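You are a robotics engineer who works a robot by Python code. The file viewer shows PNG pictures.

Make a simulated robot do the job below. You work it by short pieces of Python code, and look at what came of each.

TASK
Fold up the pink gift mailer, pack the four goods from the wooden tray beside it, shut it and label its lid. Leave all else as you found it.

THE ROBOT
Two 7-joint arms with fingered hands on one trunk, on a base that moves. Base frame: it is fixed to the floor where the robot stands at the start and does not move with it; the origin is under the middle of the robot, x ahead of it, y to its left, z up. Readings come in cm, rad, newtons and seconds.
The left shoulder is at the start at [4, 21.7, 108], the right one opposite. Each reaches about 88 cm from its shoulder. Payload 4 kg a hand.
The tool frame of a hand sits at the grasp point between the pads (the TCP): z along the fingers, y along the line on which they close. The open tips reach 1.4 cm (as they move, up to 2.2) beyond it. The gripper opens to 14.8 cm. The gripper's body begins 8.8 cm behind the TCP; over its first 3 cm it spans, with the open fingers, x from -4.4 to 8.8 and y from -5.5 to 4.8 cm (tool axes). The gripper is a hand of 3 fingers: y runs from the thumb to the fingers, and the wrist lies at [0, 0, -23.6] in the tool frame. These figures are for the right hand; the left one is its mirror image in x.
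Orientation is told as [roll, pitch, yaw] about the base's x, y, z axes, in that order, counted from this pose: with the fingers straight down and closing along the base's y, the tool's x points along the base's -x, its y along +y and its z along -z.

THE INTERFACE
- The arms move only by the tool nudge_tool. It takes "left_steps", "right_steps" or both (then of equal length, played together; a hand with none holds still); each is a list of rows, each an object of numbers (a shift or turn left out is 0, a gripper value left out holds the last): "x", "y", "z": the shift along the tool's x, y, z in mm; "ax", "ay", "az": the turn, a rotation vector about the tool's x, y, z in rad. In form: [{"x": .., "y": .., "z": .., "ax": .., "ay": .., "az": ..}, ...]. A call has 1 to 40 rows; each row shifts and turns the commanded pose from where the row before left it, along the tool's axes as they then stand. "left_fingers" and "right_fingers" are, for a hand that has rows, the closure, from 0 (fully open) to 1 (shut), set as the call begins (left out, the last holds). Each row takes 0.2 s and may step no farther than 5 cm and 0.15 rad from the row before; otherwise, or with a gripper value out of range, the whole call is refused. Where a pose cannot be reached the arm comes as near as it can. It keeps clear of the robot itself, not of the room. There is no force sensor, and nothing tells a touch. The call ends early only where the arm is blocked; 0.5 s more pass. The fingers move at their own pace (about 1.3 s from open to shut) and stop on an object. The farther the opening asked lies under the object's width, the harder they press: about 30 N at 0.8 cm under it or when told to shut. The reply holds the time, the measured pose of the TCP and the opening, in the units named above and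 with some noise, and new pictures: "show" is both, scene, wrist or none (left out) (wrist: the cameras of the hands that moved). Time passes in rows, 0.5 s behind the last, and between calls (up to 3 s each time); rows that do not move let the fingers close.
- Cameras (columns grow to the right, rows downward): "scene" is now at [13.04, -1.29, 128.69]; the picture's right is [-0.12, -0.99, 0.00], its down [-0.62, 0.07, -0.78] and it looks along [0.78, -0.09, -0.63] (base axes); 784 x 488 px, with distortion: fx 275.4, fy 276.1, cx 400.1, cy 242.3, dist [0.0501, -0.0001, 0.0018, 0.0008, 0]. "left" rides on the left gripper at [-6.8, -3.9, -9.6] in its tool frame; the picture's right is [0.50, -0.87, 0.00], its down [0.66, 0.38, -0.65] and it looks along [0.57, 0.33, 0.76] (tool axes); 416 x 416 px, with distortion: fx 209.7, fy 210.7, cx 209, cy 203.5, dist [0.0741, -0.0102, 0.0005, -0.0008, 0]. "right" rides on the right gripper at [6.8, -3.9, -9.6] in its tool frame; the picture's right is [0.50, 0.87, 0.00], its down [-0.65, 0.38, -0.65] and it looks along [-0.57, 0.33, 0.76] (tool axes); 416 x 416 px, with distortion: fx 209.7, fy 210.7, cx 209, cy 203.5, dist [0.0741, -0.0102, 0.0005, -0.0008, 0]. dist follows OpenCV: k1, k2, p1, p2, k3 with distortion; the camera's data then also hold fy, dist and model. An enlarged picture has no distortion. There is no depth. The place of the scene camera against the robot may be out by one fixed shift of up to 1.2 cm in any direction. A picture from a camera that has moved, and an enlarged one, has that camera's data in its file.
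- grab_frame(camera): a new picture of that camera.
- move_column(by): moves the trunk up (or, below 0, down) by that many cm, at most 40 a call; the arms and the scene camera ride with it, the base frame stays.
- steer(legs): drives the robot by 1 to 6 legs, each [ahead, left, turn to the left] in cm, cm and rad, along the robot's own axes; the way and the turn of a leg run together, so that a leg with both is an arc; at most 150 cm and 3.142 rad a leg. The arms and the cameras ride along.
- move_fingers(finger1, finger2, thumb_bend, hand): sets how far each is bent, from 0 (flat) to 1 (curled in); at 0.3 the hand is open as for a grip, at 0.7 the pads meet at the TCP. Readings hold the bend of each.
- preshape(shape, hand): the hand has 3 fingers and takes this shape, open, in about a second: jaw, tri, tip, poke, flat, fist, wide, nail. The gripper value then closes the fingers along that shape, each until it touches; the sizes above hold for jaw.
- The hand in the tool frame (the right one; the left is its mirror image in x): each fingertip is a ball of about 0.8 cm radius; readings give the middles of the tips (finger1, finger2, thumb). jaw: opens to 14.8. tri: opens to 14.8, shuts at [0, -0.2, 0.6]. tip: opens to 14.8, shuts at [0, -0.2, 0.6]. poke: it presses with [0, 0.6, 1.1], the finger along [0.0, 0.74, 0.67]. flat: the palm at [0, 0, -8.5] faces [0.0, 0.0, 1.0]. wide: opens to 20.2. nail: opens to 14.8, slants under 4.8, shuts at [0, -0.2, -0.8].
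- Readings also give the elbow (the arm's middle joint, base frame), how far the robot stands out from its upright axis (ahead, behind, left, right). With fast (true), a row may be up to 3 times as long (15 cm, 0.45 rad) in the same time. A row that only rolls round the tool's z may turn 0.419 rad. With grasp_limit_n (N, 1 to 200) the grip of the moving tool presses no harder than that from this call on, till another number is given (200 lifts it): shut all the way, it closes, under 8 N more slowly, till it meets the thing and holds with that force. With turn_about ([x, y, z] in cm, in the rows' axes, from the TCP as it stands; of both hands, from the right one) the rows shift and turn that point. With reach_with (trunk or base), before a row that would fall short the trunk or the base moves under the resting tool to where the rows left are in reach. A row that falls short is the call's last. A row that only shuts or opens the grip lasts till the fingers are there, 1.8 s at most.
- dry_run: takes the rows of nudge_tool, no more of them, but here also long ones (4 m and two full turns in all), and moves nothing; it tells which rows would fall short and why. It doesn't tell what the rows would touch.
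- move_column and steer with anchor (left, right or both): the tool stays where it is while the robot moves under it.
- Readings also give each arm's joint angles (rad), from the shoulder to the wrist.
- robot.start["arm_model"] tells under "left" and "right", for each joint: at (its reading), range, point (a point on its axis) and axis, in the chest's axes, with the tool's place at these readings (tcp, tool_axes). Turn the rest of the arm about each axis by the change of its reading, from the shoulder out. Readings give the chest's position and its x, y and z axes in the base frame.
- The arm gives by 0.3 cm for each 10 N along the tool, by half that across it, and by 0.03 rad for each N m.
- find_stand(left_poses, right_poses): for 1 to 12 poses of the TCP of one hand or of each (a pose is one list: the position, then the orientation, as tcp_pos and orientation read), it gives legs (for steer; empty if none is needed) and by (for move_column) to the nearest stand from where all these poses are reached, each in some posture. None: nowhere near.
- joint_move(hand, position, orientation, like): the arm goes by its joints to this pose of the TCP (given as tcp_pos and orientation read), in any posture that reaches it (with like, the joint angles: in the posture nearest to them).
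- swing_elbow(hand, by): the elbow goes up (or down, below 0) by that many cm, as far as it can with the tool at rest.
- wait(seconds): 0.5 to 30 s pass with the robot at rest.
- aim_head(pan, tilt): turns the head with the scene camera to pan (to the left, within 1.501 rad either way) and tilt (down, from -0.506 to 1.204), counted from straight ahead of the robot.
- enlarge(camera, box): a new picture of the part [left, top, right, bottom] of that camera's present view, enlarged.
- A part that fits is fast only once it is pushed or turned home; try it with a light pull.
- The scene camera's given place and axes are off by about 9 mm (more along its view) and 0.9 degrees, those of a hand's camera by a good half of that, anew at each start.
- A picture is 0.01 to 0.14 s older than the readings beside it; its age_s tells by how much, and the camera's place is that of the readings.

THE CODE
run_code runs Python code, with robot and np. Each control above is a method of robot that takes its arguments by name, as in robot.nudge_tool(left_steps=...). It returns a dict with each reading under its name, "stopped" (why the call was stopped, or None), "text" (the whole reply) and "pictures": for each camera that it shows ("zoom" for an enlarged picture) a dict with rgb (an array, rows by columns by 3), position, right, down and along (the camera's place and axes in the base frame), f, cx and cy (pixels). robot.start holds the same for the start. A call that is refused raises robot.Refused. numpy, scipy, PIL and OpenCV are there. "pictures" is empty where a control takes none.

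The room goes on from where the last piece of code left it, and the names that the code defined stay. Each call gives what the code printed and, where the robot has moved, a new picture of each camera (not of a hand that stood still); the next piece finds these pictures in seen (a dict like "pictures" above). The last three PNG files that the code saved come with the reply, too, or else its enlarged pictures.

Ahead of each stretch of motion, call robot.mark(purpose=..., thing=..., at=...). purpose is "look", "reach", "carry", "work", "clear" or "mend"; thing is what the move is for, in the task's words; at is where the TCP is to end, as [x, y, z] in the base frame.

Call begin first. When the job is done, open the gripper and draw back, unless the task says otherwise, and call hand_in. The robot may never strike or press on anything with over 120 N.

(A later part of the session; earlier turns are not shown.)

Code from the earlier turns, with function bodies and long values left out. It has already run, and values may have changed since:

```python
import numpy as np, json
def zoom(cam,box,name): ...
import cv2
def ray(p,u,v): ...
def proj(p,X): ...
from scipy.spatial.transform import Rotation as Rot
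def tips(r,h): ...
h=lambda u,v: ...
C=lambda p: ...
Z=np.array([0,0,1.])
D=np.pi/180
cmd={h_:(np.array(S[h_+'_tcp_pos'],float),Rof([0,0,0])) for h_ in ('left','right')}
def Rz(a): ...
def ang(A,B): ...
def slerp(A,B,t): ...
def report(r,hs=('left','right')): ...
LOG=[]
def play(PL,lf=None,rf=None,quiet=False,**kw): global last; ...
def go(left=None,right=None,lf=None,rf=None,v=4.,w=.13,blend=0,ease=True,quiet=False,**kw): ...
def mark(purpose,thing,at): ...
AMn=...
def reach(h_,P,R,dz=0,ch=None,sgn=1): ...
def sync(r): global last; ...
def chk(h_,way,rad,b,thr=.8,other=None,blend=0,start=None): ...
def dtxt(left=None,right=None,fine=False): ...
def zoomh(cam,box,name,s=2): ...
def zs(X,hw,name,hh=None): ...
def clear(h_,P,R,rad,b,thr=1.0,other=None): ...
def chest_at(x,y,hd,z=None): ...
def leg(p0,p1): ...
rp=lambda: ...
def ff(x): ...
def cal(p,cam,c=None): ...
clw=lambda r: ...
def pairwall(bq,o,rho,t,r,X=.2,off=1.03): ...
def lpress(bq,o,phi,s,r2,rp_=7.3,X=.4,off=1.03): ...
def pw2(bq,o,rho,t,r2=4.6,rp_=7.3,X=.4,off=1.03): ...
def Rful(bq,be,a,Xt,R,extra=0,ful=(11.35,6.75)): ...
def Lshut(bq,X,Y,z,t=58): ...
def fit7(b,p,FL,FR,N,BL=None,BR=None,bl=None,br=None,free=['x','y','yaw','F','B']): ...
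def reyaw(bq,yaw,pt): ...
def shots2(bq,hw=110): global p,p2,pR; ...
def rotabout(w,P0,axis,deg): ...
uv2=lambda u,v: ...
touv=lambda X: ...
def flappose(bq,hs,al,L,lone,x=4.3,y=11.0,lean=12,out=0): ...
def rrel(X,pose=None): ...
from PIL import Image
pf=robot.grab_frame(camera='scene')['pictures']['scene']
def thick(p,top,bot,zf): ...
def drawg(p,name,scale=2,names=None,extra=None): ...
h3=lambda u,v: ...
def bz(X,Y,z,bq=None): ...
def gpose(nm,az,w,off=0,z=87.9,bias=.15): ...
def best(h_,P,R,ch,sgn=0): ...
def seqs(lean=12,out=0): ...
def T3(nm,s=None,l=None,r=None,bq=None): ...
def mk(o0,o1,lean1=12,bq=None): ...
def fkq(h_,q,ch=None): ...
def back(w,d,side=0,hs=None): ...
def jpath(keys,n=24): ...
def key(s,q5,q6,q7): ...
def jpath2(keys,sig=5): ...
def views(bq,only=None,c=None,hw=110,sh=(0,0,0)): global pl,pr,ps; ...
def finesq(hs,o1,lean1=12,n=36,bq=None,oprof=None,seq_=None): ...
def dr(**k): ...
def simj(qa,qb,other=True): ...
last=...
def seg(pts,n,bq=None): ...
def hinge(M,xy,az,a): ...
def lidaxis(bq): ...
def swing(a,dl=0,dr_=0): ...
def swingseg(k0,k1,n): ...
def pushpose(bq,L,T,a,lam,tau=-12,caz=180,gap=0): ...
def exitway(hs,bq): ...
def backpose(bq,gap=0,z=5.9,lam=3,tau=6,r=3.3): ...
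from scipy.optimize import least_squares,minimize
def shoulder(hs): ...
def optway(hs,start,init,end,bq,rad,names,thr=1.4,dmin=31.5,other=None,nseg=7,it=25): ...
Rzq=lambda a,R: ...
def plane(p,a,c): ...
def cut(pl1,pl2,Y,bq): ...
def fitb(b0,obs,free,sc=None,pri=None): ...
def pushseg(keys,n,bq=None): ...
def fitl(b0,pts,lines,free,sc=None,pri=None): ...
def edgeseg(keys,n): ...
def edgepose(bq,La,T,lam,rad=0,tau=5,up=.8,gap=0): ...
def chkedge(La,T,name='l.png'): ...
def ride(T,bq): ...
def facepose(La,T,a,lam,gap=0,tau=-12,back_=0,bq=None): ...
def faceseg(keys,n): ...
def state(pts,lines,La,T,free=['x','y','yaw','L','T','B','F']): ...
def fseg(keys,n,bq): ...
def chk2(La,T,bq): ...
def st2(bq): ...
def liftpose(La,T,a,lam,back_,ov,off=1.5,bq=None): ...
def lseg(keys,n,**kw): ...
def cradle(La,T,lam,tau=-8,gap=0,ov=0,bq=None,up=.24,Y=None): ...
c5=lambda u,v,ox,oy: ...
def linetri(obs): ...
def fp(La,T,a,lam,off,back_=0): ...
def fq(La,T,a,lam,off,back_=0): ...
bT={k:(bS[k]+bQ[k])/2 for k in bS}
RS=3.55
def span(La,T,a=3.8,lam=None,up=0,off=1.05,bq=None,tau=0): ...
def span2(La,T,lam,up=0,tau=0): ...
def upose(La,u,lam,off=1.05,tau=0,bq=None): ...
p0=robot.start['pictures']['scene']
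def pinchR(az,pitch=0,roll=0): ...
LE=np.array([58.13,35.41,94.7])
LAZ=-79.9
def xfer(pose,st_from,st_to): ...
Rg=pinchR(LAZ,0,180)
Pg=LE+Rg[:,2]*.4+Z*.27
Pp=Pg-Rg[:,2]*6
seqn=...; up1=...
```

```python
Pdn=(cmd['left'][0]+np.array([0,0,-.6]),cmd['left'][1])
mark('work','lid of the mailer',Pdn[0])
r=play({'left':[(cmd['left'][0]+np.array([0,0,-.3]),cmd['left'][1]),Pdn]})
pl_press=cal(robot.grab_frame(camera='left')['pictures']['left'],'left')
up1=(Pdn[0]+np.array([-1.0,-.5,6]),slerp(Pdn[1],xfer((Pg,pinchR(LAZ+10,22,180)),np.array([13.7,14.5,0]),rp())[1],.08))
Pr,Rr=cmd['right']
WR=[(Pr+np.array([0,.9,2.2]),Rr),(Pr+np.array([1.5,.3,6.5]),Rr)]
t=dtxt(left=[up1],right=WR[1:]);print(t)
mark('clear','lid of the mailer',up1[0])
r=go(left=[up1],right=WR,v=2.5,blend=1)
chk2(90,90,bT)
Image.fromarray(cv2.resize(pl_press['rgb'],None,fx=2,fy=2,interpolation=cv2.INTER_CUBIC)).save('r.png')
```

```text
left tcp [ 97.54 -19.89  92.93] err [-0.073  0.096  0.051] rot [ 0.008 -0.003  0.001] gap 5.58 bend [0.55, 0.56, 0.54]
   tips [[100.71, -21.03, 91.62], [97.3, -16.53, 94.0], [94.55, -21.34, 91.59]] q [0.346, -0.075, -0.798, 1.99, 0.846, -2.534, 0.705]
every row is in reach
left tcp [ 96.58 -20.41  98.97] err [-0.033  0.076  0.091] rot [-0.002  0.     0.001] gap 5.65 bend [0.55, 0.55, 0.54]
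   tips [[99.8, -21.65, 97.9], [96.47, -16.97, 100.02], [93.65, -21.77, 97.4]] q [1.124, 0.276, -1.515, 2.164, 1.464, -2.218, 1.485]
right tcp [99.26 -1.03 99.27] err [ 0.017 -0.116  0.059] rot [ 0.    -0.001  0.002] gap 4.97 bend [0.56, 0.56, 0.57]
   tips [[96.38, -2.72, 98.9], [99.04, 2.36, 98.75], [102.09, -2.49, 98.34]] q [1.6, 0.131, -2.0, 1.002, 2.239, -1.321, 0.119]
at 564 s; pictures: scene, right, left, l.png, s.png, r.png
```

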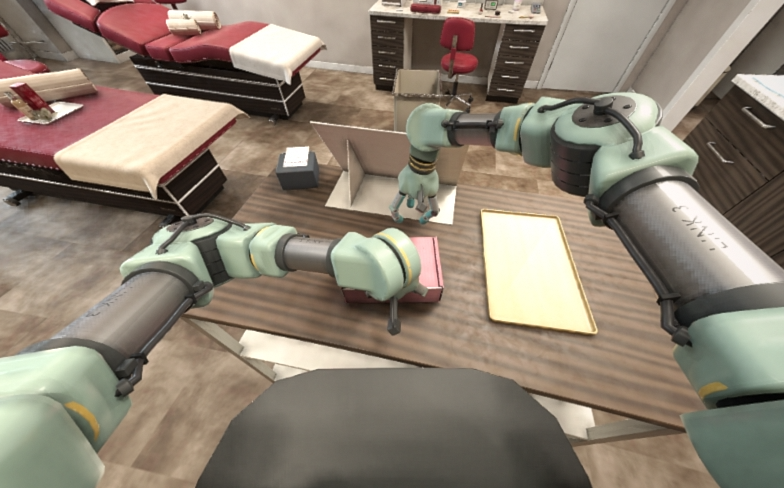

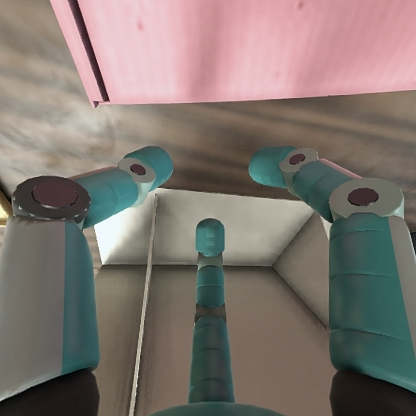

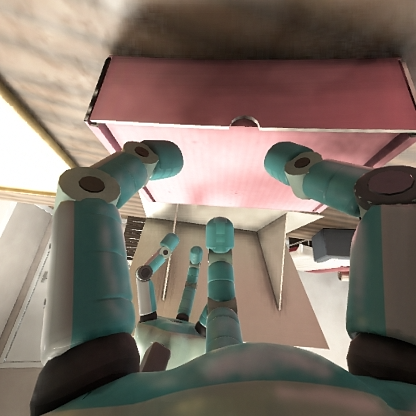

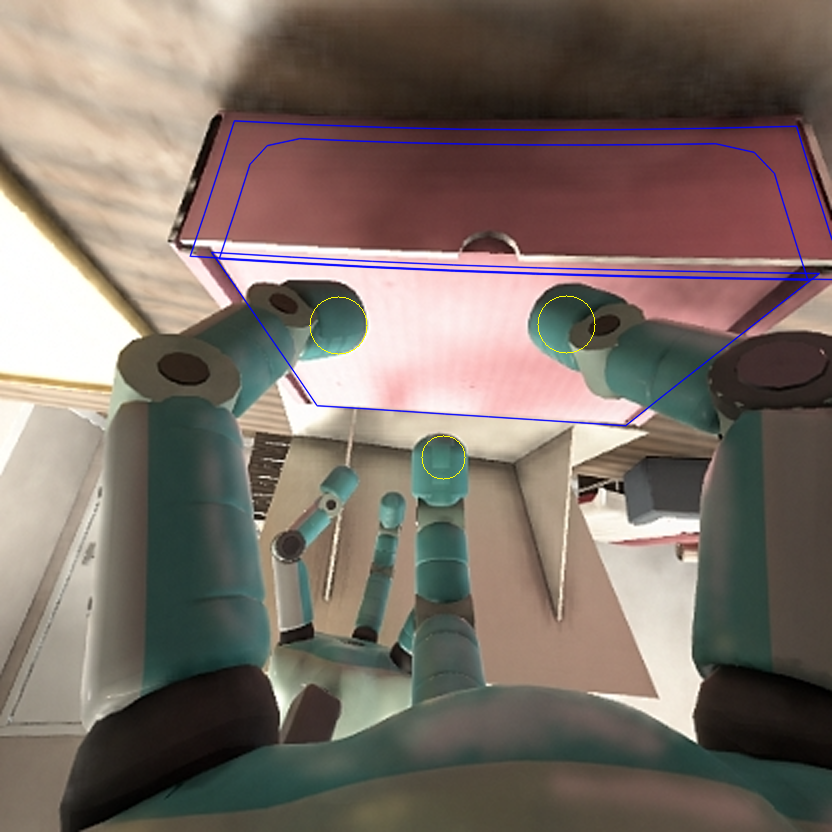

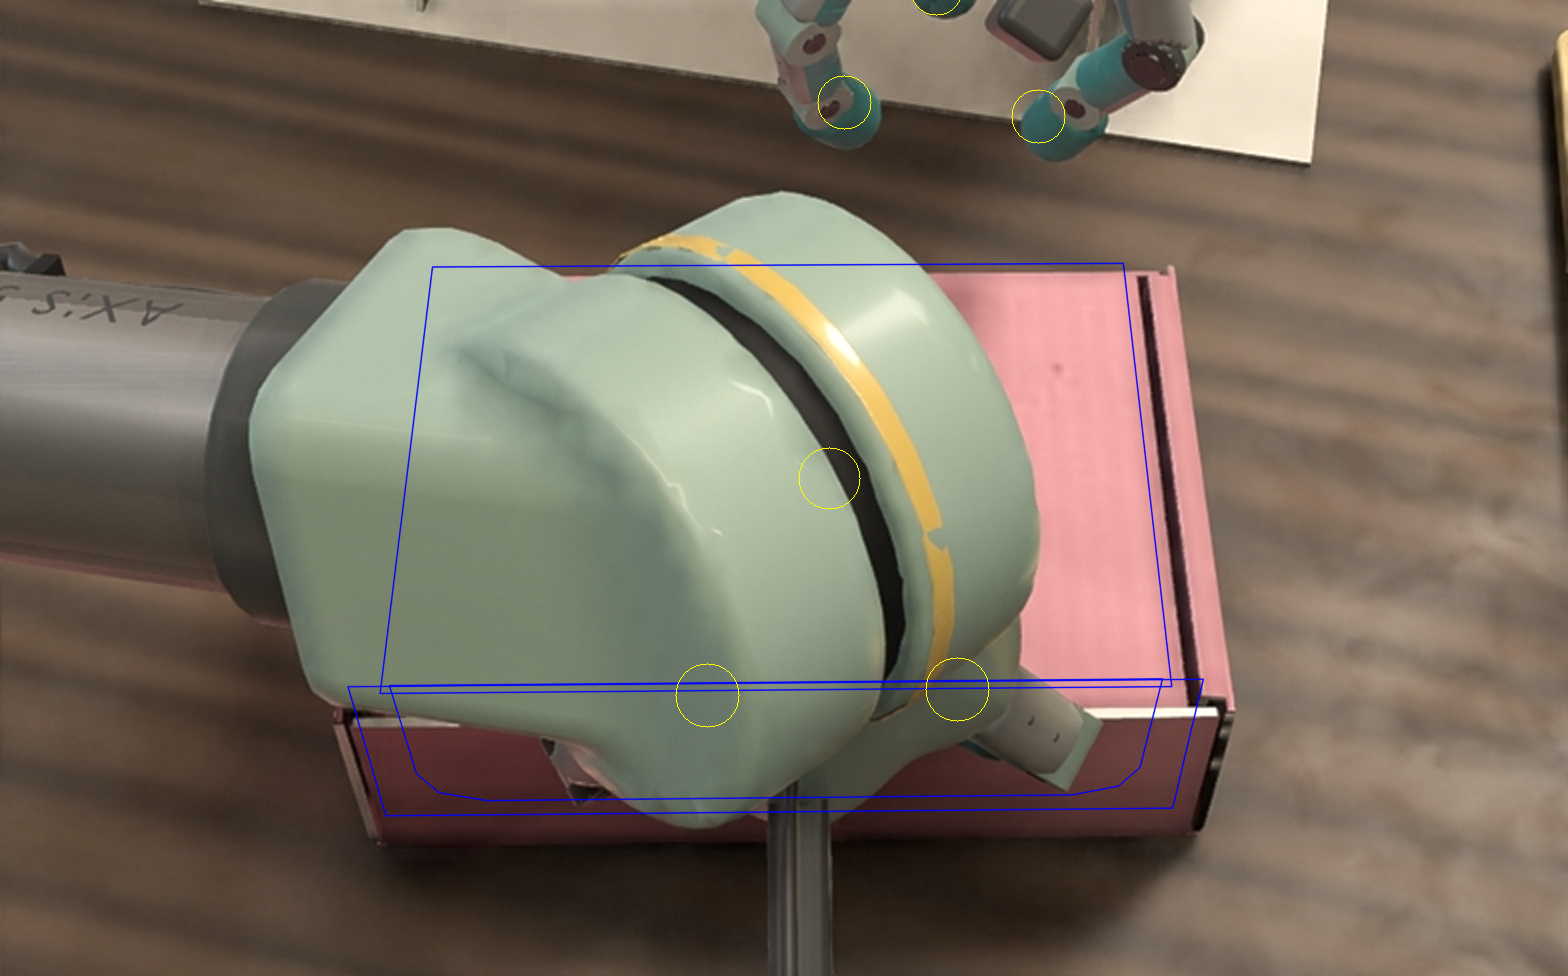

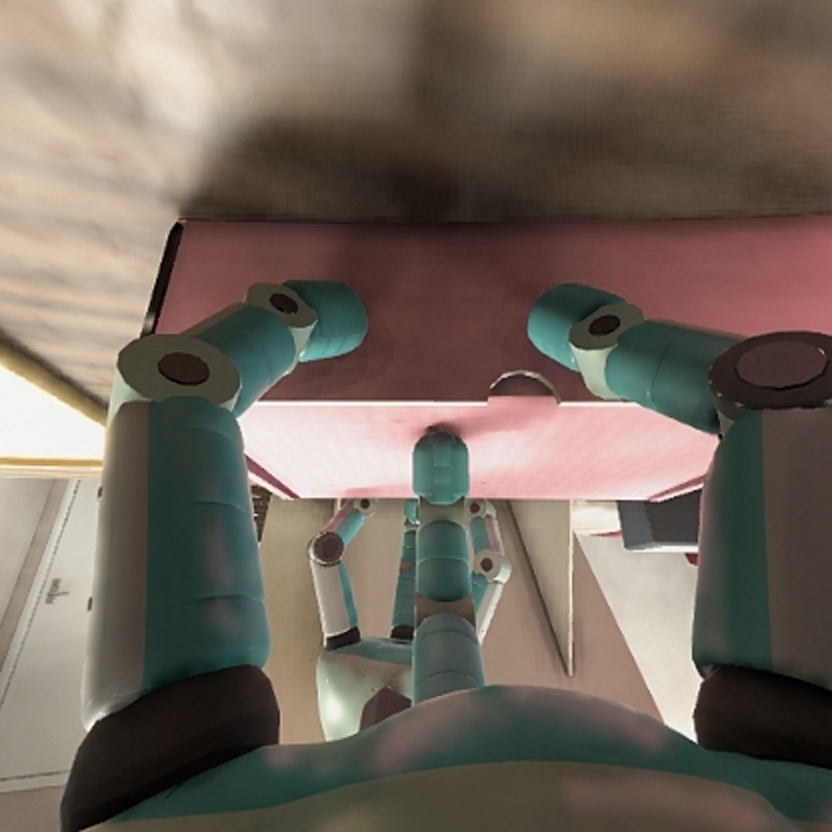

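```python
xy=uv2(-31,32);SF=np.array([xy[0],xy[1],0]);SB=rp().copy()
carry=(Pg-Rg[:,2]*6+np.array([-3,0,11]),pinchR(LAZ+10,22,180))
seq=[carry,(Pp,Rg),(Pg,Rg),(Pg-Rg[:,2]*4+Z*5,pinchR(LAZ,8,180))]
seqn=[xfer(p,SF,SB) for p in seq]
mid=((cmd['left'][0]+seqn[0][0])/2+np.array([1,2.5,1]),slerp(cmd['left'][1],seqn[0][1],.5))
WL=[mid,seqn[0]];WR=[(np.array([112.6,-19.,106]),cmd['right'][1])]
print(chk('left',WL,(RS,)*3,dict(bT,L=90+90-bT['B'],T=90),4,blend=6),chk('right',WR,(3.3,)*3,dict(bT,L=90+90-bT['B'],T=90),4))
t=dtxt(left=WL+seqn[1:],fine=True);t2=dtxt(right=WR,fine=True);print(t,t2)
if 'every row' in t and 'every row' in t2:
    mark('reach','label',seqn[0][0])
    r=go(left=WL,right=WR,v=4.5,w=.14,blend=6)
    print(last['stands out'],last['left_elbow'],last['right_elbow'])
    ps=zs(bz(0,0,93),70,'s.png')
```

```text
{'F': ('f2t', 3.79, 0, [95.7, -20.4, 99.2]), 'lid': ('f2t', 3.76, 0, [95.7, -20.4, 99.2]), 'tuck': ('f2t', 3.76, 0, [95.7, -20.4, 99.2])} {}
every row is in reach every row is in reach
left tcp [ 70.3  -24.55 105.85] err [ 0.016 -0.225 -0.12 ] rot [ 0.001 -0.004 -0.   ] gap 5.62 bend [0.55, 0.55, 0.54]
   tips [[72.58, -26.93, 107.32], [70.32, -21.24, 107.28], [69.59, -24.85, 102.35]] q [0.162, 1.367, -0.562, 1.967, 2.724, -0.778, -1.335]
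right tcp [112.54 -19.05 106.03] err [-0.06 -0.05  0.03] rot [ 0.001 -0.005  0.005] gap 4.97 bend [0.56, 0.56, 0.57]
   tips [[109.67, -20.75, 105.65], [112.31, -15.66, 105.51], [115.37, -20.5, 105.1]] q [1.963, 0.661, -2.192, 2.079, 1.967, -1.161, 0.567]
[50.9, 27.6, 64.4, 49.7] [40.55, -57.82, 123.51] [138.7, -29.18, 141.85]
at 567 s; pictures: scene, right, left, s.png
```

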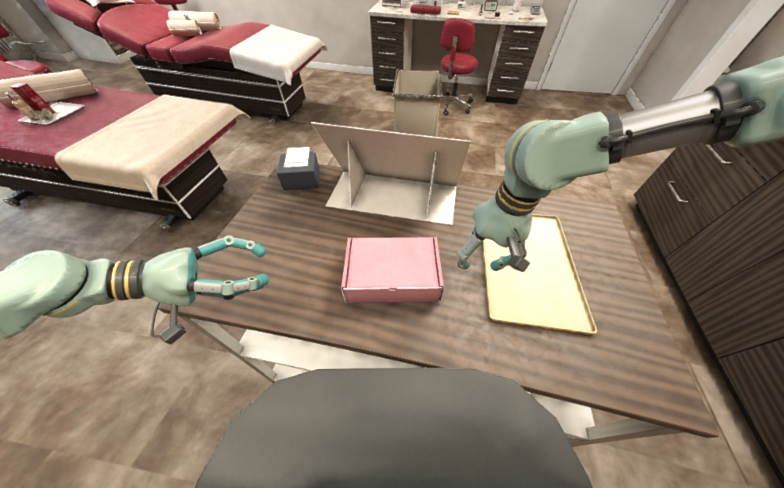

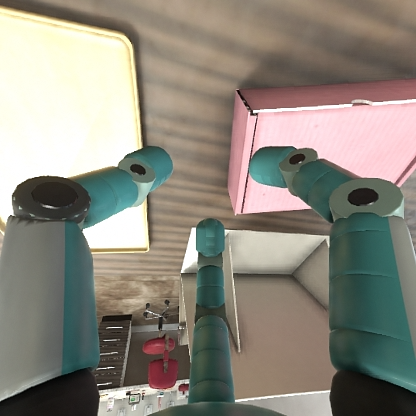

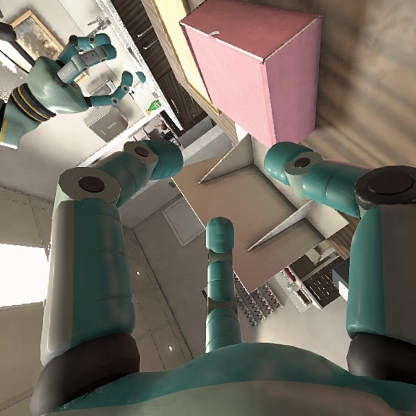

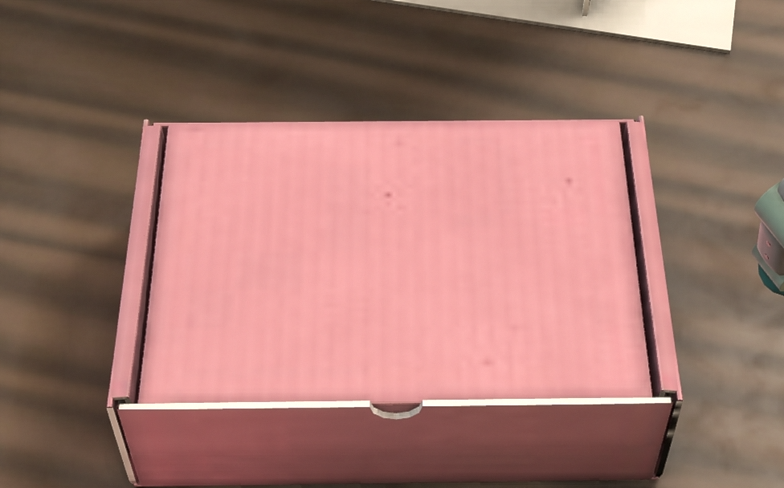

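```python
pfwd=C(robot.grab_frame(camera='scene')['pictures']['scene'])
for uv in [(172,228),(225,190),(10,205)]:
    o_,d=ray(pfwd,*uv);print(uv,(o_+d*(0-o_[2])/d[2]).round(0))
mark('look','way to the label dispenser',cmd['left'][0])
r=robot.aim_head(pan=1.3,tilt=.5);last=r
pside=C(r['pictures']['scene'])
```

```text
(172, 228) [-65.  77.   0.]
(225, 190) [-47. 118.   0.]
(10, 205) [-181.   93.    0.]
at 569 s; pictures: scene
```

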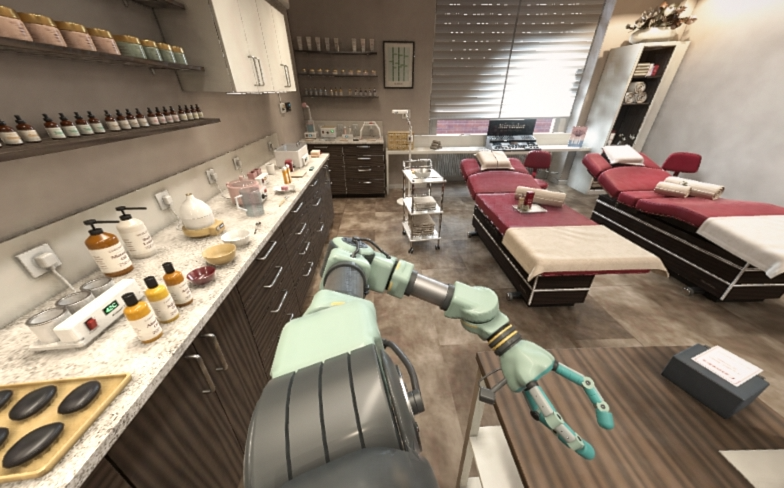

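```python
for uv,z in [((40,488),90),((240,280),90),((300,195),90),((318,290),0),((528,308),0),((590,305),0),((668,272),70),((532,272),70),((440,252),0),((476,353),86.15)]:
    o_,d=ray(pside,*uv);X=o_+d*(z-o_[2])/d[2];print(uv,X.round(0),touv(X).round(0))
def simlegs(st,legs,n=12):
    out=[];x,y,th=st
    for a,l,t in legs:
        for i in range(n):
            m=th+t/n/2;k=1 if abs(t)<1e-5 else np.sin(t/n/2)/(t/n/2)
            x+=k*(np.cos(m)*a-np.sin(m)*l)/n;y+=k*(np.sin(m)*a+np.cos(m)*l)/n;th+=t/n;out.append((x,y,th))
    return np.array(out)
def tabdist(xy):
    u,v=touv(np.r_[xy[:2],0]);return np.hypot(max(-u,0,u-120),max(-v,0,v-62.5))
S1_=np.r_[uv2(2,-36),80*D];S2_=np.r_[uv2(-36,2),8*D]
sts=[rp(),S1_,S2_,SF];legs=[leg(a,c) for a,c in zip(sts[:-1],sts[1:])];print(np.round(legs,2))
tr=simlegs(rp(),legs);print(np.round([tabdist(p) for p in tr],0))
bShut=dict(bT,L=90+90-bT['B'],T=90,F=88.5)
cl={}
for p in tr:
    for hs,rad in (('left',RS),('right',3.3)):
        for k,v in clear(hs,*xfer(cmd[hs],rp(),p),(rad,)*3,bShut,14).items():
            if (hs,k) not in cl or v[1]<cl[hs,k][1]: cl[hs,k]=v
print(cl)
```

```text
(40, 488) [  47. -114.   90.] [ 24. -88.]
(240, 280) [-10. -96.  90.] [-35. -81.]
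(300, 195) [-106.  -81.   90.] [-133.  -83.]
(318, 290) [-116.  -81.    0.] [-143.  -84.]
(528, 308) [-53.  83.   0.] [-109.   88.]
(590, 305) [-46. 134.   0.] [-110.  139.]
(668, 272) [  3. 105.  70.] [-57. 119.]
(532, 272) [-12.  38.  70.] [-61.  51.]
(440, 252) [-152.   47.    0.] [-200.   35.]
(476, 353) [ 39. -23.  86.] [ 1. -1.]
[[ 1.21 64.11 -0.21]
 [ 8.89 56.75 -1.26]
 [12.07 27.94 -0.14]]
[31. 32. 33. 34. 34. 35. 35. 36. 36. 36. 36. 36. 35. 34. 34. 33. 33. 33. 33. 33. 34. 34. 35. 36. 36. 35. 35. 35. 34. 34. 34. 33. 33. 32. 32. 31.]
{('right', 'F'): ('f2t', 10.7), ('right', 'eFR'): ('f2t', 11.33), ('right', 'oR'): ('f2t', 10.97), ('right', 'sR'): ('f2t', 10.98), ('right', 'iR'): ('f2t', 10.98), ('right', 'lid'): ('f2t', 10.73), ('right', 'tuck'): ('f2t', 10.73), ('right', 'dR'): ('f2t', 11.11), ('right', 'eFL'): ('f2t', 11.2), ('right', 'oL'): ('f2t', 10.81), ('right', 'sL'): ('f2t', 10.85), ('right', 'iL'): ('f2t', 10.85), ('right', 'dL'): ('f2t', 10.95), ('left', 'disp'): ('f2t', 8.83)}
at 569 s; pictures: none, as the robot has not moved
```

```python
c=[(i,r['robot x, y, heading'],r.get('clock')) for i,r in enumerate(LOG) if r.get('pictures') and 'scene' in r['pictures']];print(c)
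cand=[]
for k,v in list(globals().items()):
    if isinstance(v,dict) and 'rgb' in v and 'position' in v and v['rgb'].shape[1]==784 and v['f']<300: cand.append((k,np.round(v['position'],0).tolist(),np.round(v['along'],2).tolist()))
    if isinstance(v,dict) and 'pictures' in v and v['pictures'] and 'scene' in v['pictures']: cand.append((k+'*',np.round(v['pictures']['scene']['position'],0).tolist()))
print(cand)
zoom('scene',[460,170,700,320],'z.png')
```

```text
[]
[('r*', [87.0, -59.0, 154.0]), ('last*', [87.0, -59.0, 154.0]), ('pf', [98.0, -52.0, 135.0], [0.14, 0.7, -0.71]), ('p0', [13.0, -1.0, 129.0], [0.78, -0.09, -0.63]), ('pfwd', [97.0, -52.0, 150.0], [-0.01, 0.63, -0.77]), ('pside', [88.0, -59.0, 154.0], [-0.85, 0.21, -0.48])]
at 569 s; pictures: z.png
```

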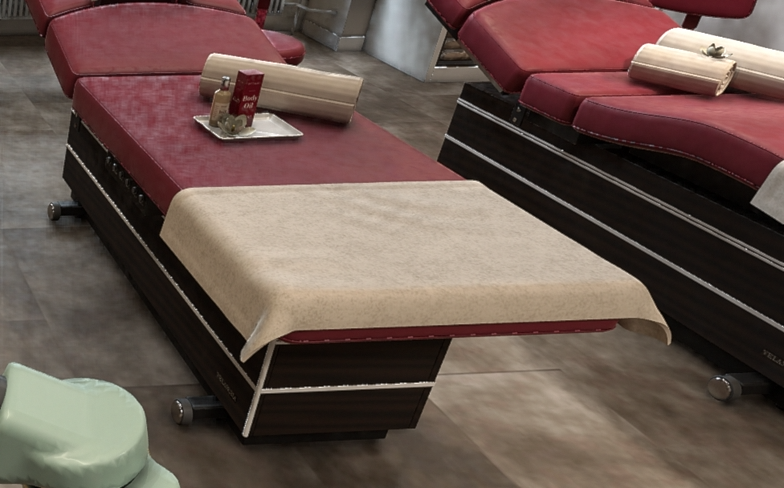

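```python
def tri2(obs):
    A=np.zeros((3,3));c=np.zeros(3)
    for p_,uv in obs:
        o_,d=ray(p_,*uv);d=d/np.linalg.norm(d);M=np.eye(3)-np.outer(d,d);A+=M;c+=M@o_
    X=np.linalg.solve(A,c);return X.round(1),[np.round(proj(p_,X)[0]-uv,1).tolist() for p_,uv in obs]
X,e=tri2([(pfwd,(248,116)),(pside,(668,277)),(C(p0),(40,320))]);print(X,e)
for z in (X[2],X[2]+8):
    o_,d=ray(pside,530,277 if z==X[2] else 262);Xn=o_+d*(z-o_[2])/d[2];print(Xn.round(0),round(np.linalg.norm(Xn[:2]-SF[:2])))
print(tri2([(pside,(687,290)),(C(p0),(36,337))]))
```

```text
[ 39.8  40.  100.7] [[-9.1, 3.2], [8.4, 8.0], [-24.6, -9.1]]
[ 27.   0. 101.] 19
[ 29.  -4. 109.] 24
(array([40.3, 42.7, 97.3]), [[-6.8, 3.9], [-19.5, -9.0]])
at 569 s; pictures: none, as the robot has not moved
```

```python
Image.fromarray(np.r_[cv2.resize(pf['rgb'][40:260,0:320],None,fx=3,fy=3,interpolation=cv2.INTER_CUBIC),cv2.resize(pfwd['rgb'][40:260,0:320],None,fx=3,fy=3,interpolation=cv2.INTER_CUBIC)]).save('z.png')
for uv in [(512,294),(472,234),(528,305),(587,303)]:
    o_,d=ray(pside,*uv);print(uv,(o_+d*(3-o_[2])/d[2]).round(0))
for uv in [(530,277),(502,240),(472,197)]:
    o_,d=ray(pside,*uv);print(uv,[(o_+d*(z-o_[2])/d[2]).round(0).tolist() for z in (40,50,60,70)])
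```

```text
(512, 294) [-69.  78.   3.]
(472, 234) [-178.   98.    3.]
(528, 305) [-54.  83.   3.]
(587, 303) [-46. 130.   3.]
(530, 277) [[-43.0, 68.0, 40.0], [-32.0, 56.0, 50.0], [-20.0, 45.0, 60.0], [-9.0, 34.0, 70.0]]
(502, 240) [[-96.0, 79.0, 40.0], [-80.0, 67.0, 50.0], [-64.0, 55.0, 60.0], [-48.0, 43.0, 70.0]]
(472, 197) [[-204.0, 105.0, 40.0], [-178.0, 91.0, 50.0], [-152.0, 76.0, 60.0], [-127.0, 62.0, 70.0]]
at 569 s; pictures: z.png
```

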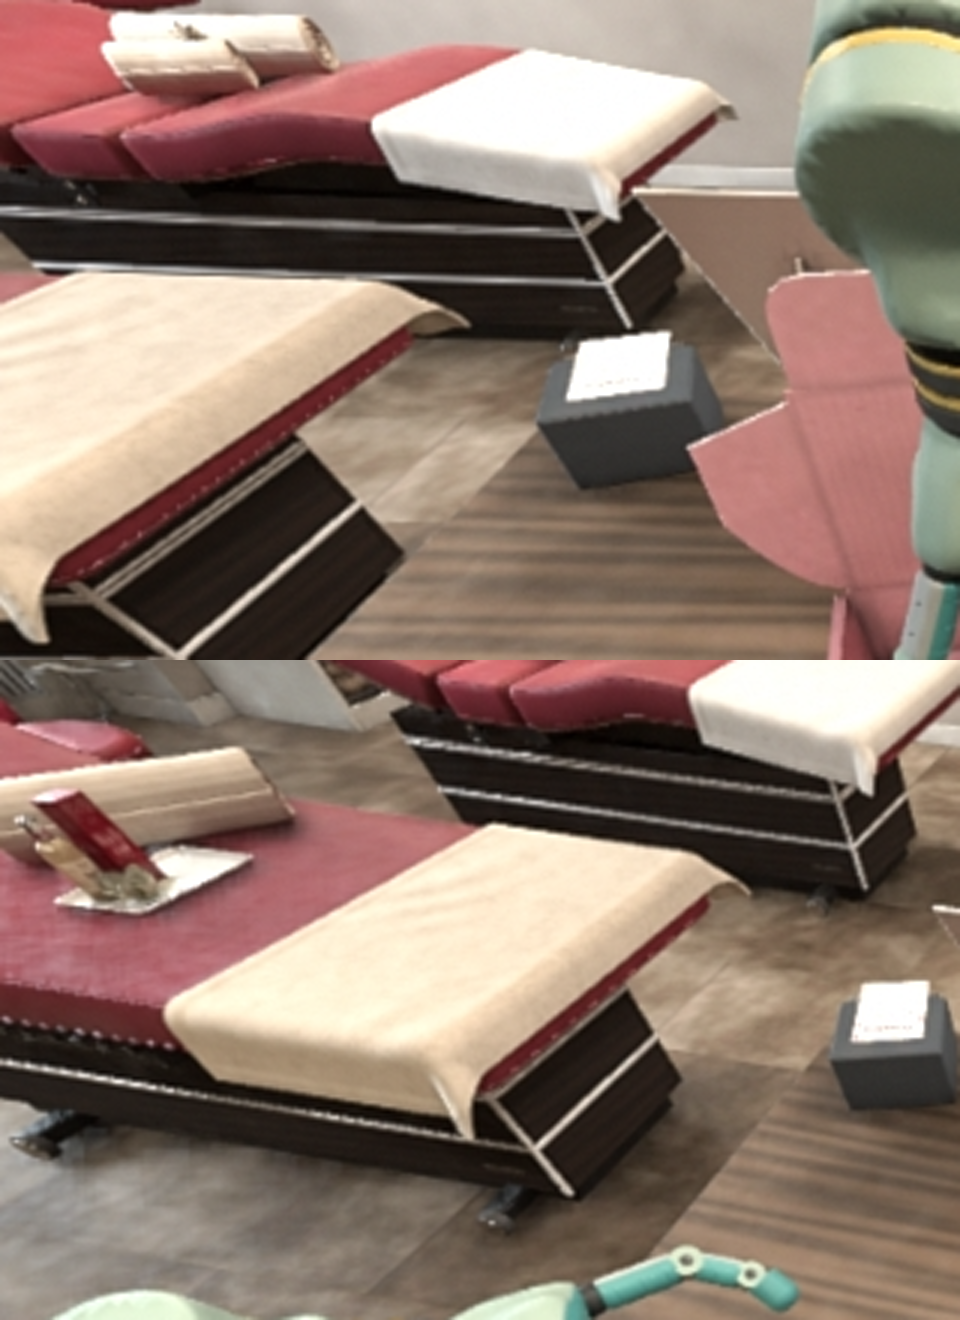

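```python
c3=lambda u,v:((u+.5)/3-.5,(v+.5)/3-.5+40)
print(tri2([(pf,c3(45,642)),(pfwd,c3(473,1138-660)),(pside,(530,278))]))
print(tri2([(pf,c3(471,324)),(pfwd,c3(752,895-660)),(pside,(668,277))]))
```

```text
(array([-17.9,  43.2,  59.8]), [[3.7, -1.5], [-4.3, -1.7], [-0.6, 2.2]])
(array([  0.6, 112.2,  63.8]), [[1.8, 0.4], [-2.5, -0.5], [1.5, 0.8]])
at 569 s; pictures: none, as the robot has not moved
```

```python
mark('reach','label',carry[0])
r=robot.aim_head(pan=0,tilt=.88);last=r
r=robot.steer(legs=legs);sync(r);print(r['stopped'],rp(),SF,touv(np.r_[rp()[:2],0]))
report(r);print(last['chest position'])
ps=zs(np.array([59,31,94]),45,'s.png')
pl=cal(robot.grab_frame(camera='left')['pictures']['left'],'left');Image.fromarray(cv2.resize(pl['rgb'],None,fx=2,fy=2,interpolation=cv2.INTER_CUBIC)).save('l.png')
```

```text
None [14.42  15.43  -0.037] [13.683 14.473  0.   ] [-30.439  33.069]
left tcp [ 55.68  40.41 105.8 ] err [0. 0. 0.] rot [0. 0. 0.] gap 5.62 bend [0.55, 0.55, 0.54]
   tips [[53.14, 38.31, 107.27], [58.98, 40.15, 107.22], [55.43, 41.14, 102.3]] q [0.164, 1.367, -0.562, 1.967, 2.721, -0.777, -1.333]
right tcp [ 58.03  -2.24 105.98] err [0. 0. 0.] rot [0. 0. 0.] gap 4.97 bend [0.56, 0.56, 0.57]
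   tips [[56.55, 0.75, 105.61], [61.42, -2.26, 105.45], [56.37, -4.96, 105.05]] q [1.963, 0.661, -2.192, 2.079, 1.967, -1.161, 0.567]
[15.12, 15.91, 131.73]
at 580 s; pictures: scene, right, left, s.png, l.png
```

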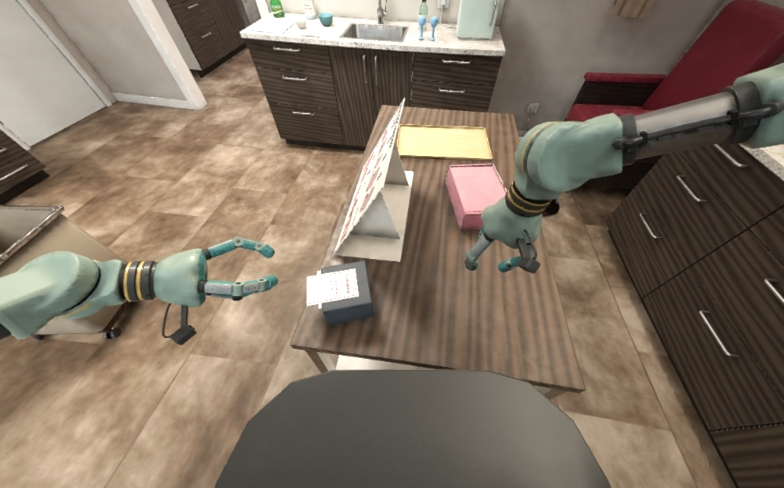

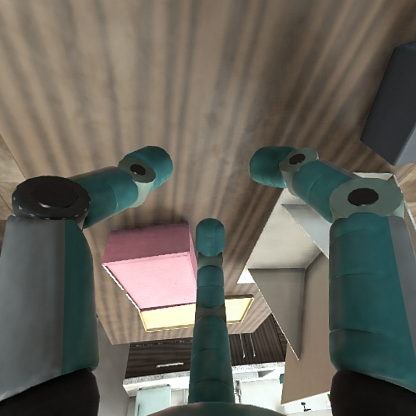

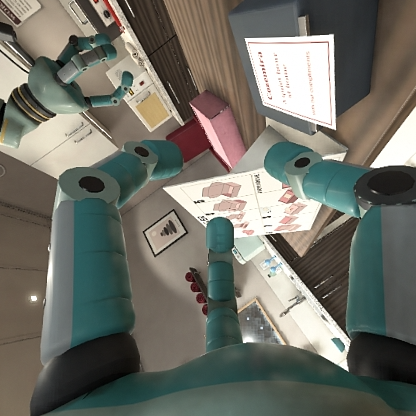

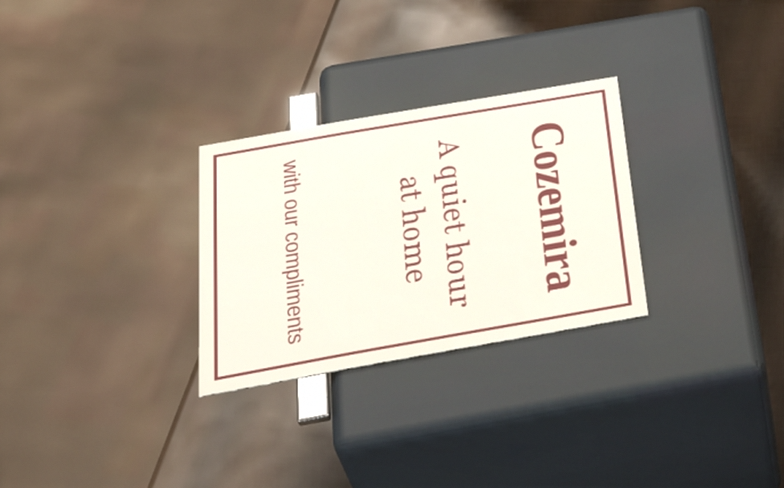

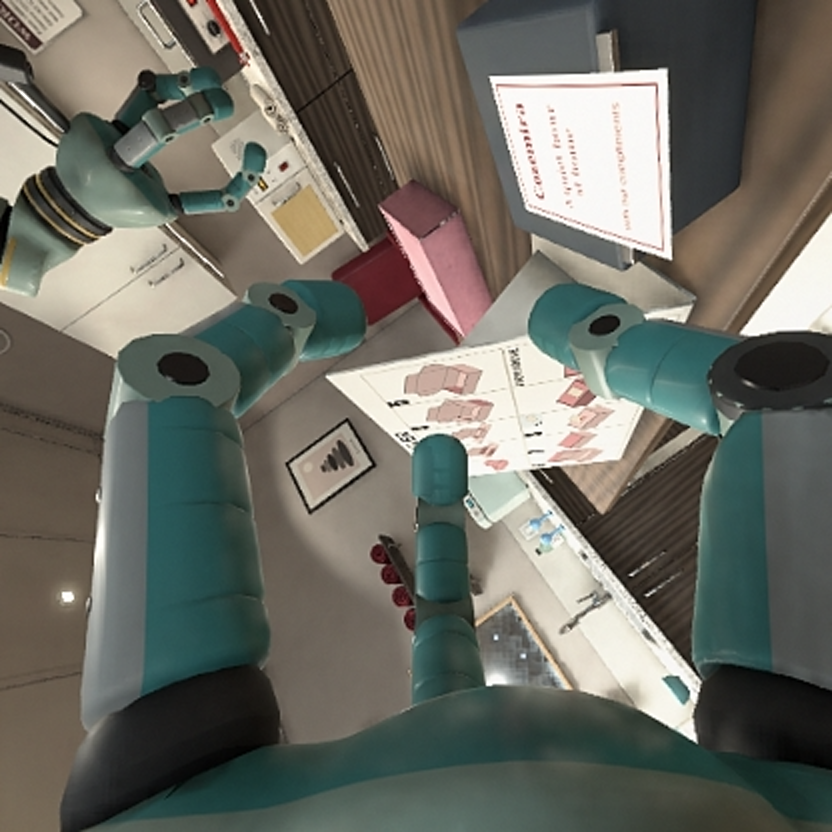

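```python
LC={}
for k,a,c in [('ff',(199,146),(671,258)),('fn',(199,396),(667,69)),('tf',(617,77),(526,212)),('tn',(648,315),(490,76)),('barn_out',(299,420),(612,31)),('barn_in',(329,417),(596,34))]:
    def t_(obs):
        A=np.zeros((3,3));c_=np.zeros(3)
        for p_,uv,w in obs:
            o_,d=ray(p_,*uv);d=d/np.linalg.norm(d);M=(np.eye(3)-np.outer(d,d))*w;A+=M;c_+=M@o_
        X=np.linalg.solve(A,c_);return X,[np.round(proj(p_,X)[0]-uv,1).tolist() for p_,uv,w in obs]
    X,e=t_([(ps,a,.1),(pl,h(*c),1)]);LC[k]=X;print(k,X.round(2),e)
print(np.linalg.norm(LC['ff']-LC['fn']),np.linalg.norm(LC['tf']-LC['tn']),np.linalg.norm(LC['ff']-LC['tf']),np.linalg.norm(LC['fn']-LC['tn']))
d=(LC['tf']+LC['tn']-LC['ff']-LC['fn']);print(np.arctan2(d[1],d[0])/D);d/=np.linalg.norm(d)
print('overhang',(LC['barn_out']-LC['fn'])@d,(LC['barn_in']-LC['fn'])@d)
for k,a in [('ff',(199,146)),('fn',(199,396)),('tf',(617,77)),('tn',(648,315))]:
    o_,d=ray(ps,*a);print(k,(o_+d*(94.6-o_[2])/d[2]).round(2))
```

```text
ff [62.6  36.81 93.92] [[-3.4, -7.2], [0.1, -0.3]]
fn [55.44 35.56 93.81] [[-1.8, -15.1], [0.2, -0.8]]
tf [64.78 25.78 94.01] [[-6.2, -17.0], [0.1, -0.4]]
tn [57.39 24.42 93.81] [[-2.4, -15.5], [0.1, -0.5]]
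barn_out [54.74 32.97 93.68] [[-1.1, -14.4], [0.2, -0.7]]
barn_in [54.86 32.24 93.73] [[-1.4, -17.5], [0.2, -0.9]]
7.267363239900952 7.517407178612806 11.247938978308458 11.313065502349353
-79.44609497211358
overhang 2.4178479325486752 3.15863196730483
ff [61.92 36.44 94.6 ]
fn [54.61 35.18 94.6 ]
tf [63.8  25.48 94.6 ]
tn [56.51 24.23 94.6 ]
at 580 s; pictures: none, as the robot has not moved
```

```python
def labcorners(x):
    cx,cy,cz,az,w,l,pt=x[:7];d=np.array([np.cos(az*D)*np.cos(pt*D),np.sin(az*D)*np.cos(pt*D),-np.sin(pt*D)]);s=np.array([-np.sin(az*D),np.cos(az*D),0]);E_=np.array([cx,cy,cz])
    return dict(ff=E_+s*w/2,fn=E_-s*w/2,tf=E_+s*w/2+d*l,tn=E_-s*w/2+d*l)
def fitlab(obs,x0,sc):
    def f(x):
        c_=labcorners(x);res=[]
        for p_,k,uv,wt in obs:
            q=dict(p_,position=p_['position']+x[7:10]) if p_ is sc else p_
            res+=list((proj(q,c_[k])[0]-uv)*wt)
        return np.r_[res,x[7:10]/.6*.5,x[6]*.3]
    s=least_squares(f,x0);print(s.x.round(2),s.fun.round(1).tolist());return s.x
obsS=[(ps,k,a,.25) for k,a in [('ff',(199,146)),('fn',(199,396)),('tf',(617,77)),('tn',(648,315))]]
obsL=[(pl,k,h(*a),1) for k,a in [('ff',(671,258)),('fn',(667,69)),('tf',(526,212)),('tn',(490,76))]]
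ps_lab=ps;pl_lab=pl
xl=fitlab(obsS+obsL,[58.5,36,94.3,-80,7.4,11.15,0,0,0,0],ps)
```

```text
[ 59.43  35.89  93.53 -80.43   7.58  11.32  -0.92   0.55  -0.28   0.04] [0.3, 0.1, 0.1, 0.4, -0.1, -0.5, -0.2, -0.1, 0.4, 0.6, -0.2, 0.0, 0.4, -1.3, -0.4, 0.3, 0.5, -0.2, 0.0, -0.3]
at 580 s; pictures: none, as the robot has not moved
```

```python
LAZ=-80.;LE=np.array([59.,36.0,94.2])
Rg=pinchR(LAZ,0,180);Pg=LE+Rg[:,2]*.4+Z*.27;Pp=Pg-Rg[:,2]*5
W=[(Pp+np.array([-.6,.8,4.5]),slerp(cmd['left'][1],Rg,.65)),(Pp,Rg)]
t=dtxt(left=W+[(Pg,Rg)],fine=True);print(t,chk('left',W,(RS,)*3,None,5,blend=2))
if 'every row' in t:
    mark('reach','label',Pg)
    r=go(left=W,v=3.5,blend=2,lf=clw(2.9))
    pl=cal(robot.grab_frame(camera='left')['pictures']['left'],'left');Image.fromarray(cv2.resize(pl['rgb'],None,fx=3,fy=3,interpolation=cv2.INTER_CUBIC)).save('l.png')
    ps=zs(np.array([58,36,94]),55,'s.png')
```

```text
every row is in reach {'table': ('f2t', 4.52, 11, [58.2, 40.5, 94.5])}
left tcp [58.01 40.21 94.44] err [-0.191 -0.32  -0.03 ] rot [-0.004  0.002  0.005] gap 4.21 bend [0.59, 0.59, 0.59]
   tips [[55.6, 39.26, 95.83], [60.5, 40.04, 95.74], [58.12, 39.57, 91.52]] q [0.155, 0.672, -0.164, 1.182, 2.862, -1.791, -1.264]
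at 582 s; pictures: scene, left, l.png, s.png
```

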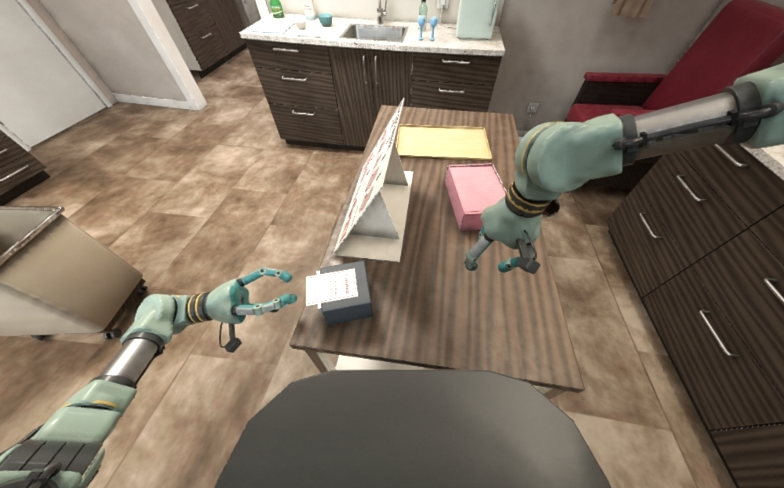

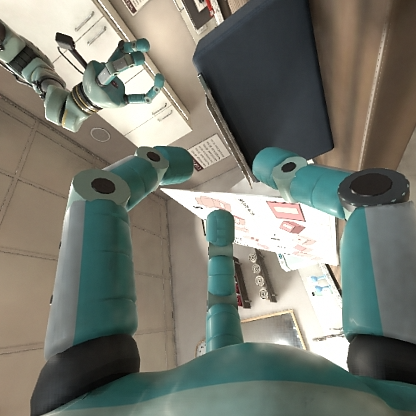

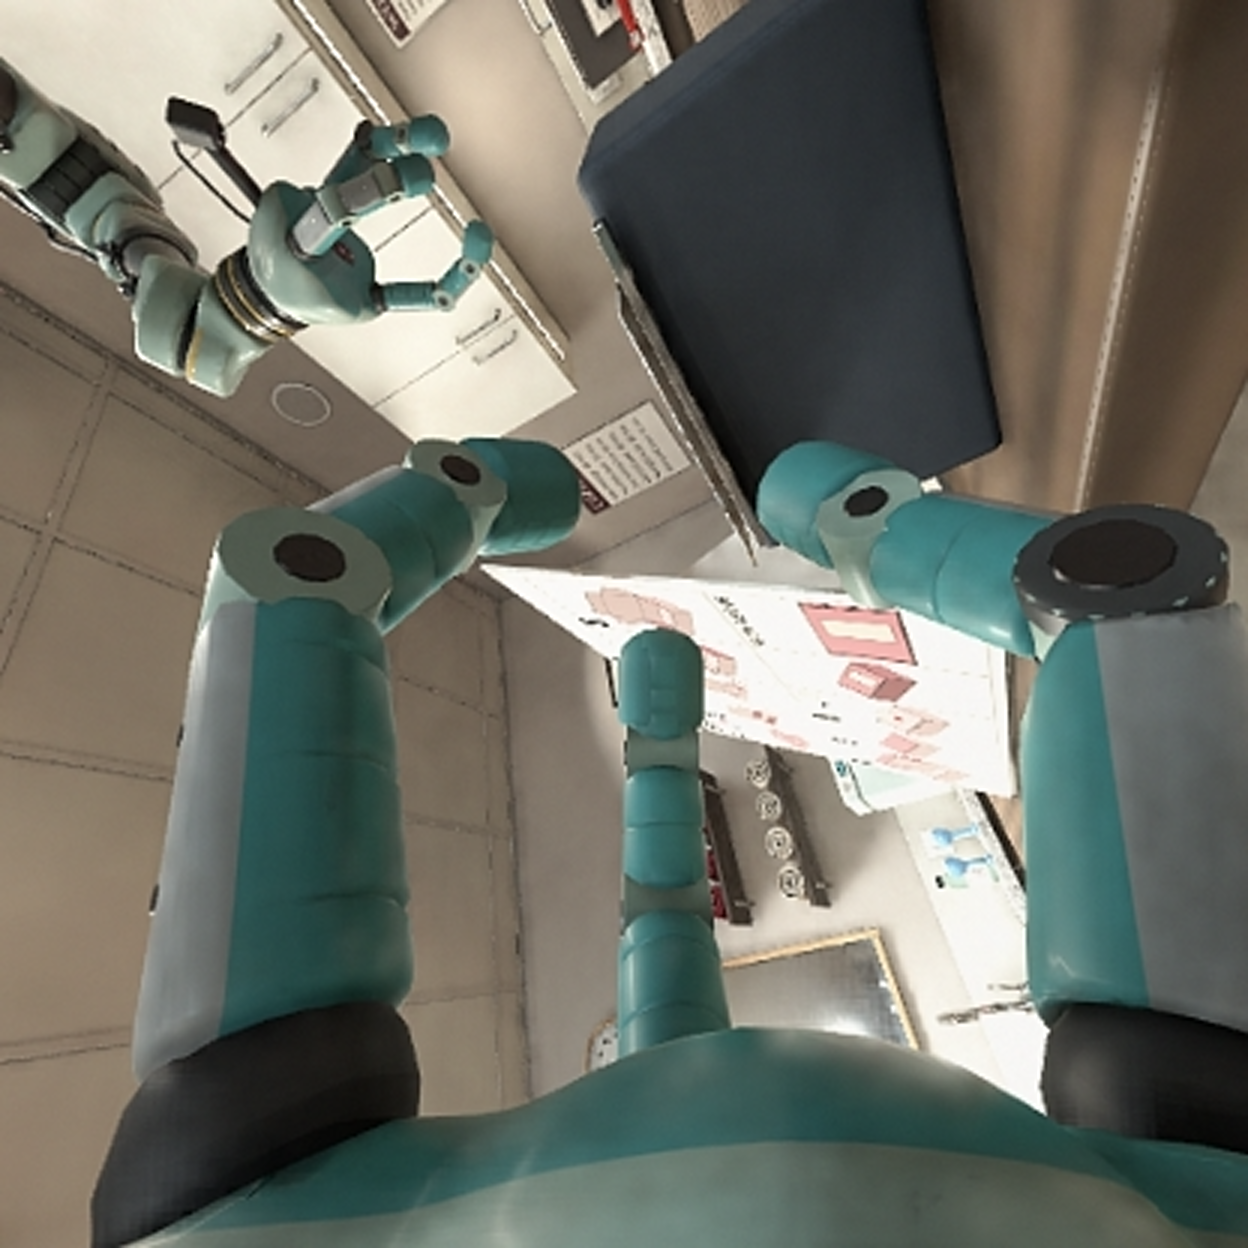

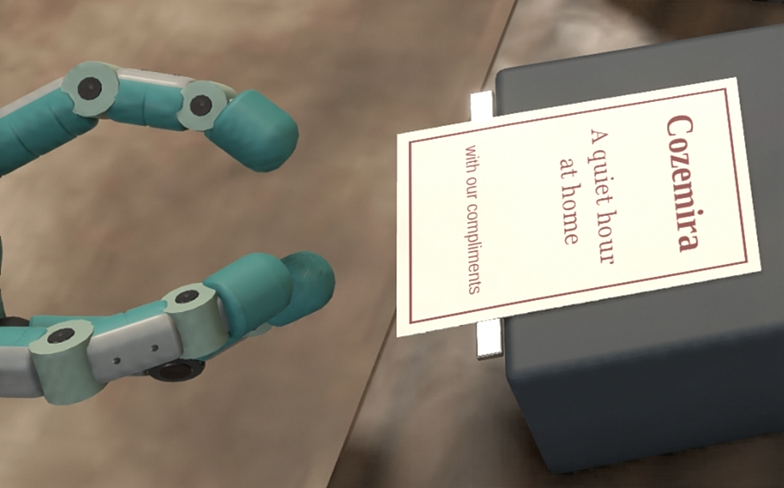

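```python
print(tri2([(pl_lab,h(667,69)),(pl,h3(617,312))]),tri2([(pl_lab,h(671,258)),(pl,h3(756,567))]),tri2([(pl_lab,h(612,31)),(pl,h3(594,228))]))
obsL2=[(pl,'fn',h3(617,312),1),(pl,'ff',h3(756,567),1)]
xl=fitlab(obsS+obsL+obsL2,xl,ps_lab)
zoomh('left',[185,60,275,200],'z.png',2) if False else None
im=cv2.resize(pl['rgb'][60:200,170:280],None,fx=8,fy=8,interpolation=cv2.INTER_CUBIC);Image.fromarray(im).save('z.png')
print([np.round(proj(ps,t_)[0]).tolist() for t_ in tips(last,'left')],[np.round(proj(ps,v)[0]).tolist() for v in labcorners(xl).values()])
```

```text
(array([55.6, 35.3, 93.5]), [[-0.0, -1.2], [0.3, 1.1]]) (array([63.1, 36.5, 93.6]), [[0.0, 0.1], [-0.0, -0.1]]) (array([54.9, 32.7, 93.5]), [[-0.0, -1.0], [0.3, 0.9]])
[ 59.37  35.89  93.56 -80.23   7.59  11.3   -0.84   0.52  -0.26   0.02] [0.2, 0.2, 0.2, 0.5, -0.3, -0.6, -0.2, -0.2, 0.3, 0.2, -0.7, -0.9, 0.4, -1.3, -0.5, 0.0, 0.3, 1.2, 0.1, 0.2, 0.4, -0.2, 0.0, -0.3]
[[256.0, 292.0], [266.0, 155.0], [304.0, 285.0]] [[408.0, 120.0], [409.0, 322.0], [744.0, 62.0], [770.0, 254.0]]
at 582 s; pictures: z.png
```

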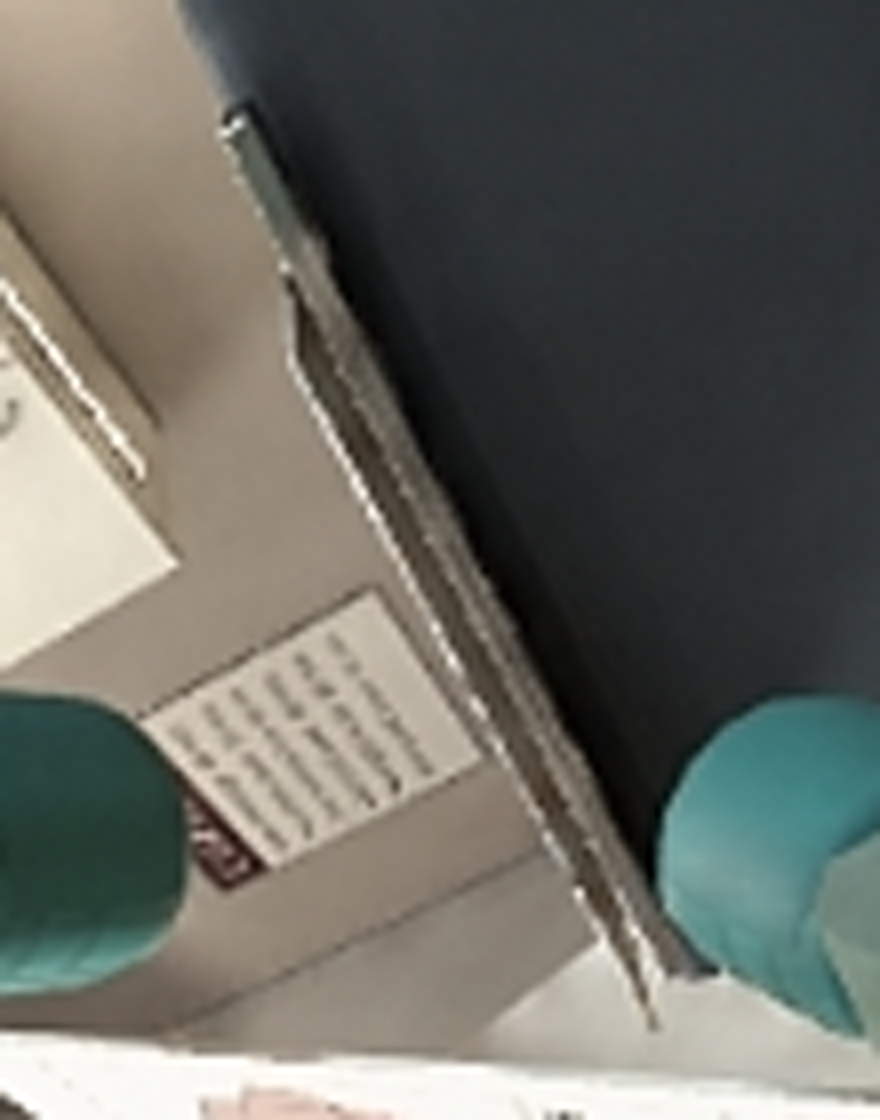

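```python
LAZ=-80.2;LE=np.array([59.2,35.9,93.57])
Rg=pinchR(LAZ,0,180);Pg=LE+Rg[:,2]*.55+Z*.27
W=[(Pg-Rg[:,2]*2.2,Rg),(Pg,Rg)]
t=dtxt(left=W,fine=True);print(t,Pg)
if 'every row' in t:
    r=go(left=W,v=2,blend=1)
    pl=cal(robot.grab_frame(camera='left')['pictures']['left'],'left');Image.fromarray(cv2.resize(pl['rgb'],None,fx=3,fy=3,interpolation=cv2.INTER_CUBIC)).save('l.png')
    ps=zs(np.array([58,36,94]),55,'s.png')
```

```text
every row is in reach [59.294 35.358 93.84 ]
left tcp [59.46 35.21 93.91] err [ 0.166 -0.148  0.07 ] rot [ 0.     0.003 -0.001] gap 4.21 bend [0.59, 0.59, 0.59]
   tips [[57.04, 34.28, 95.3], [61.95, 35.01, 95.21], [59.56, 34.58, 90.99]] q [0.169, 0.525, -0.07, 1.234, 2.676, -1.782, -1.173]
at 584 s; pictures: scene, left, l.png, s.png
```

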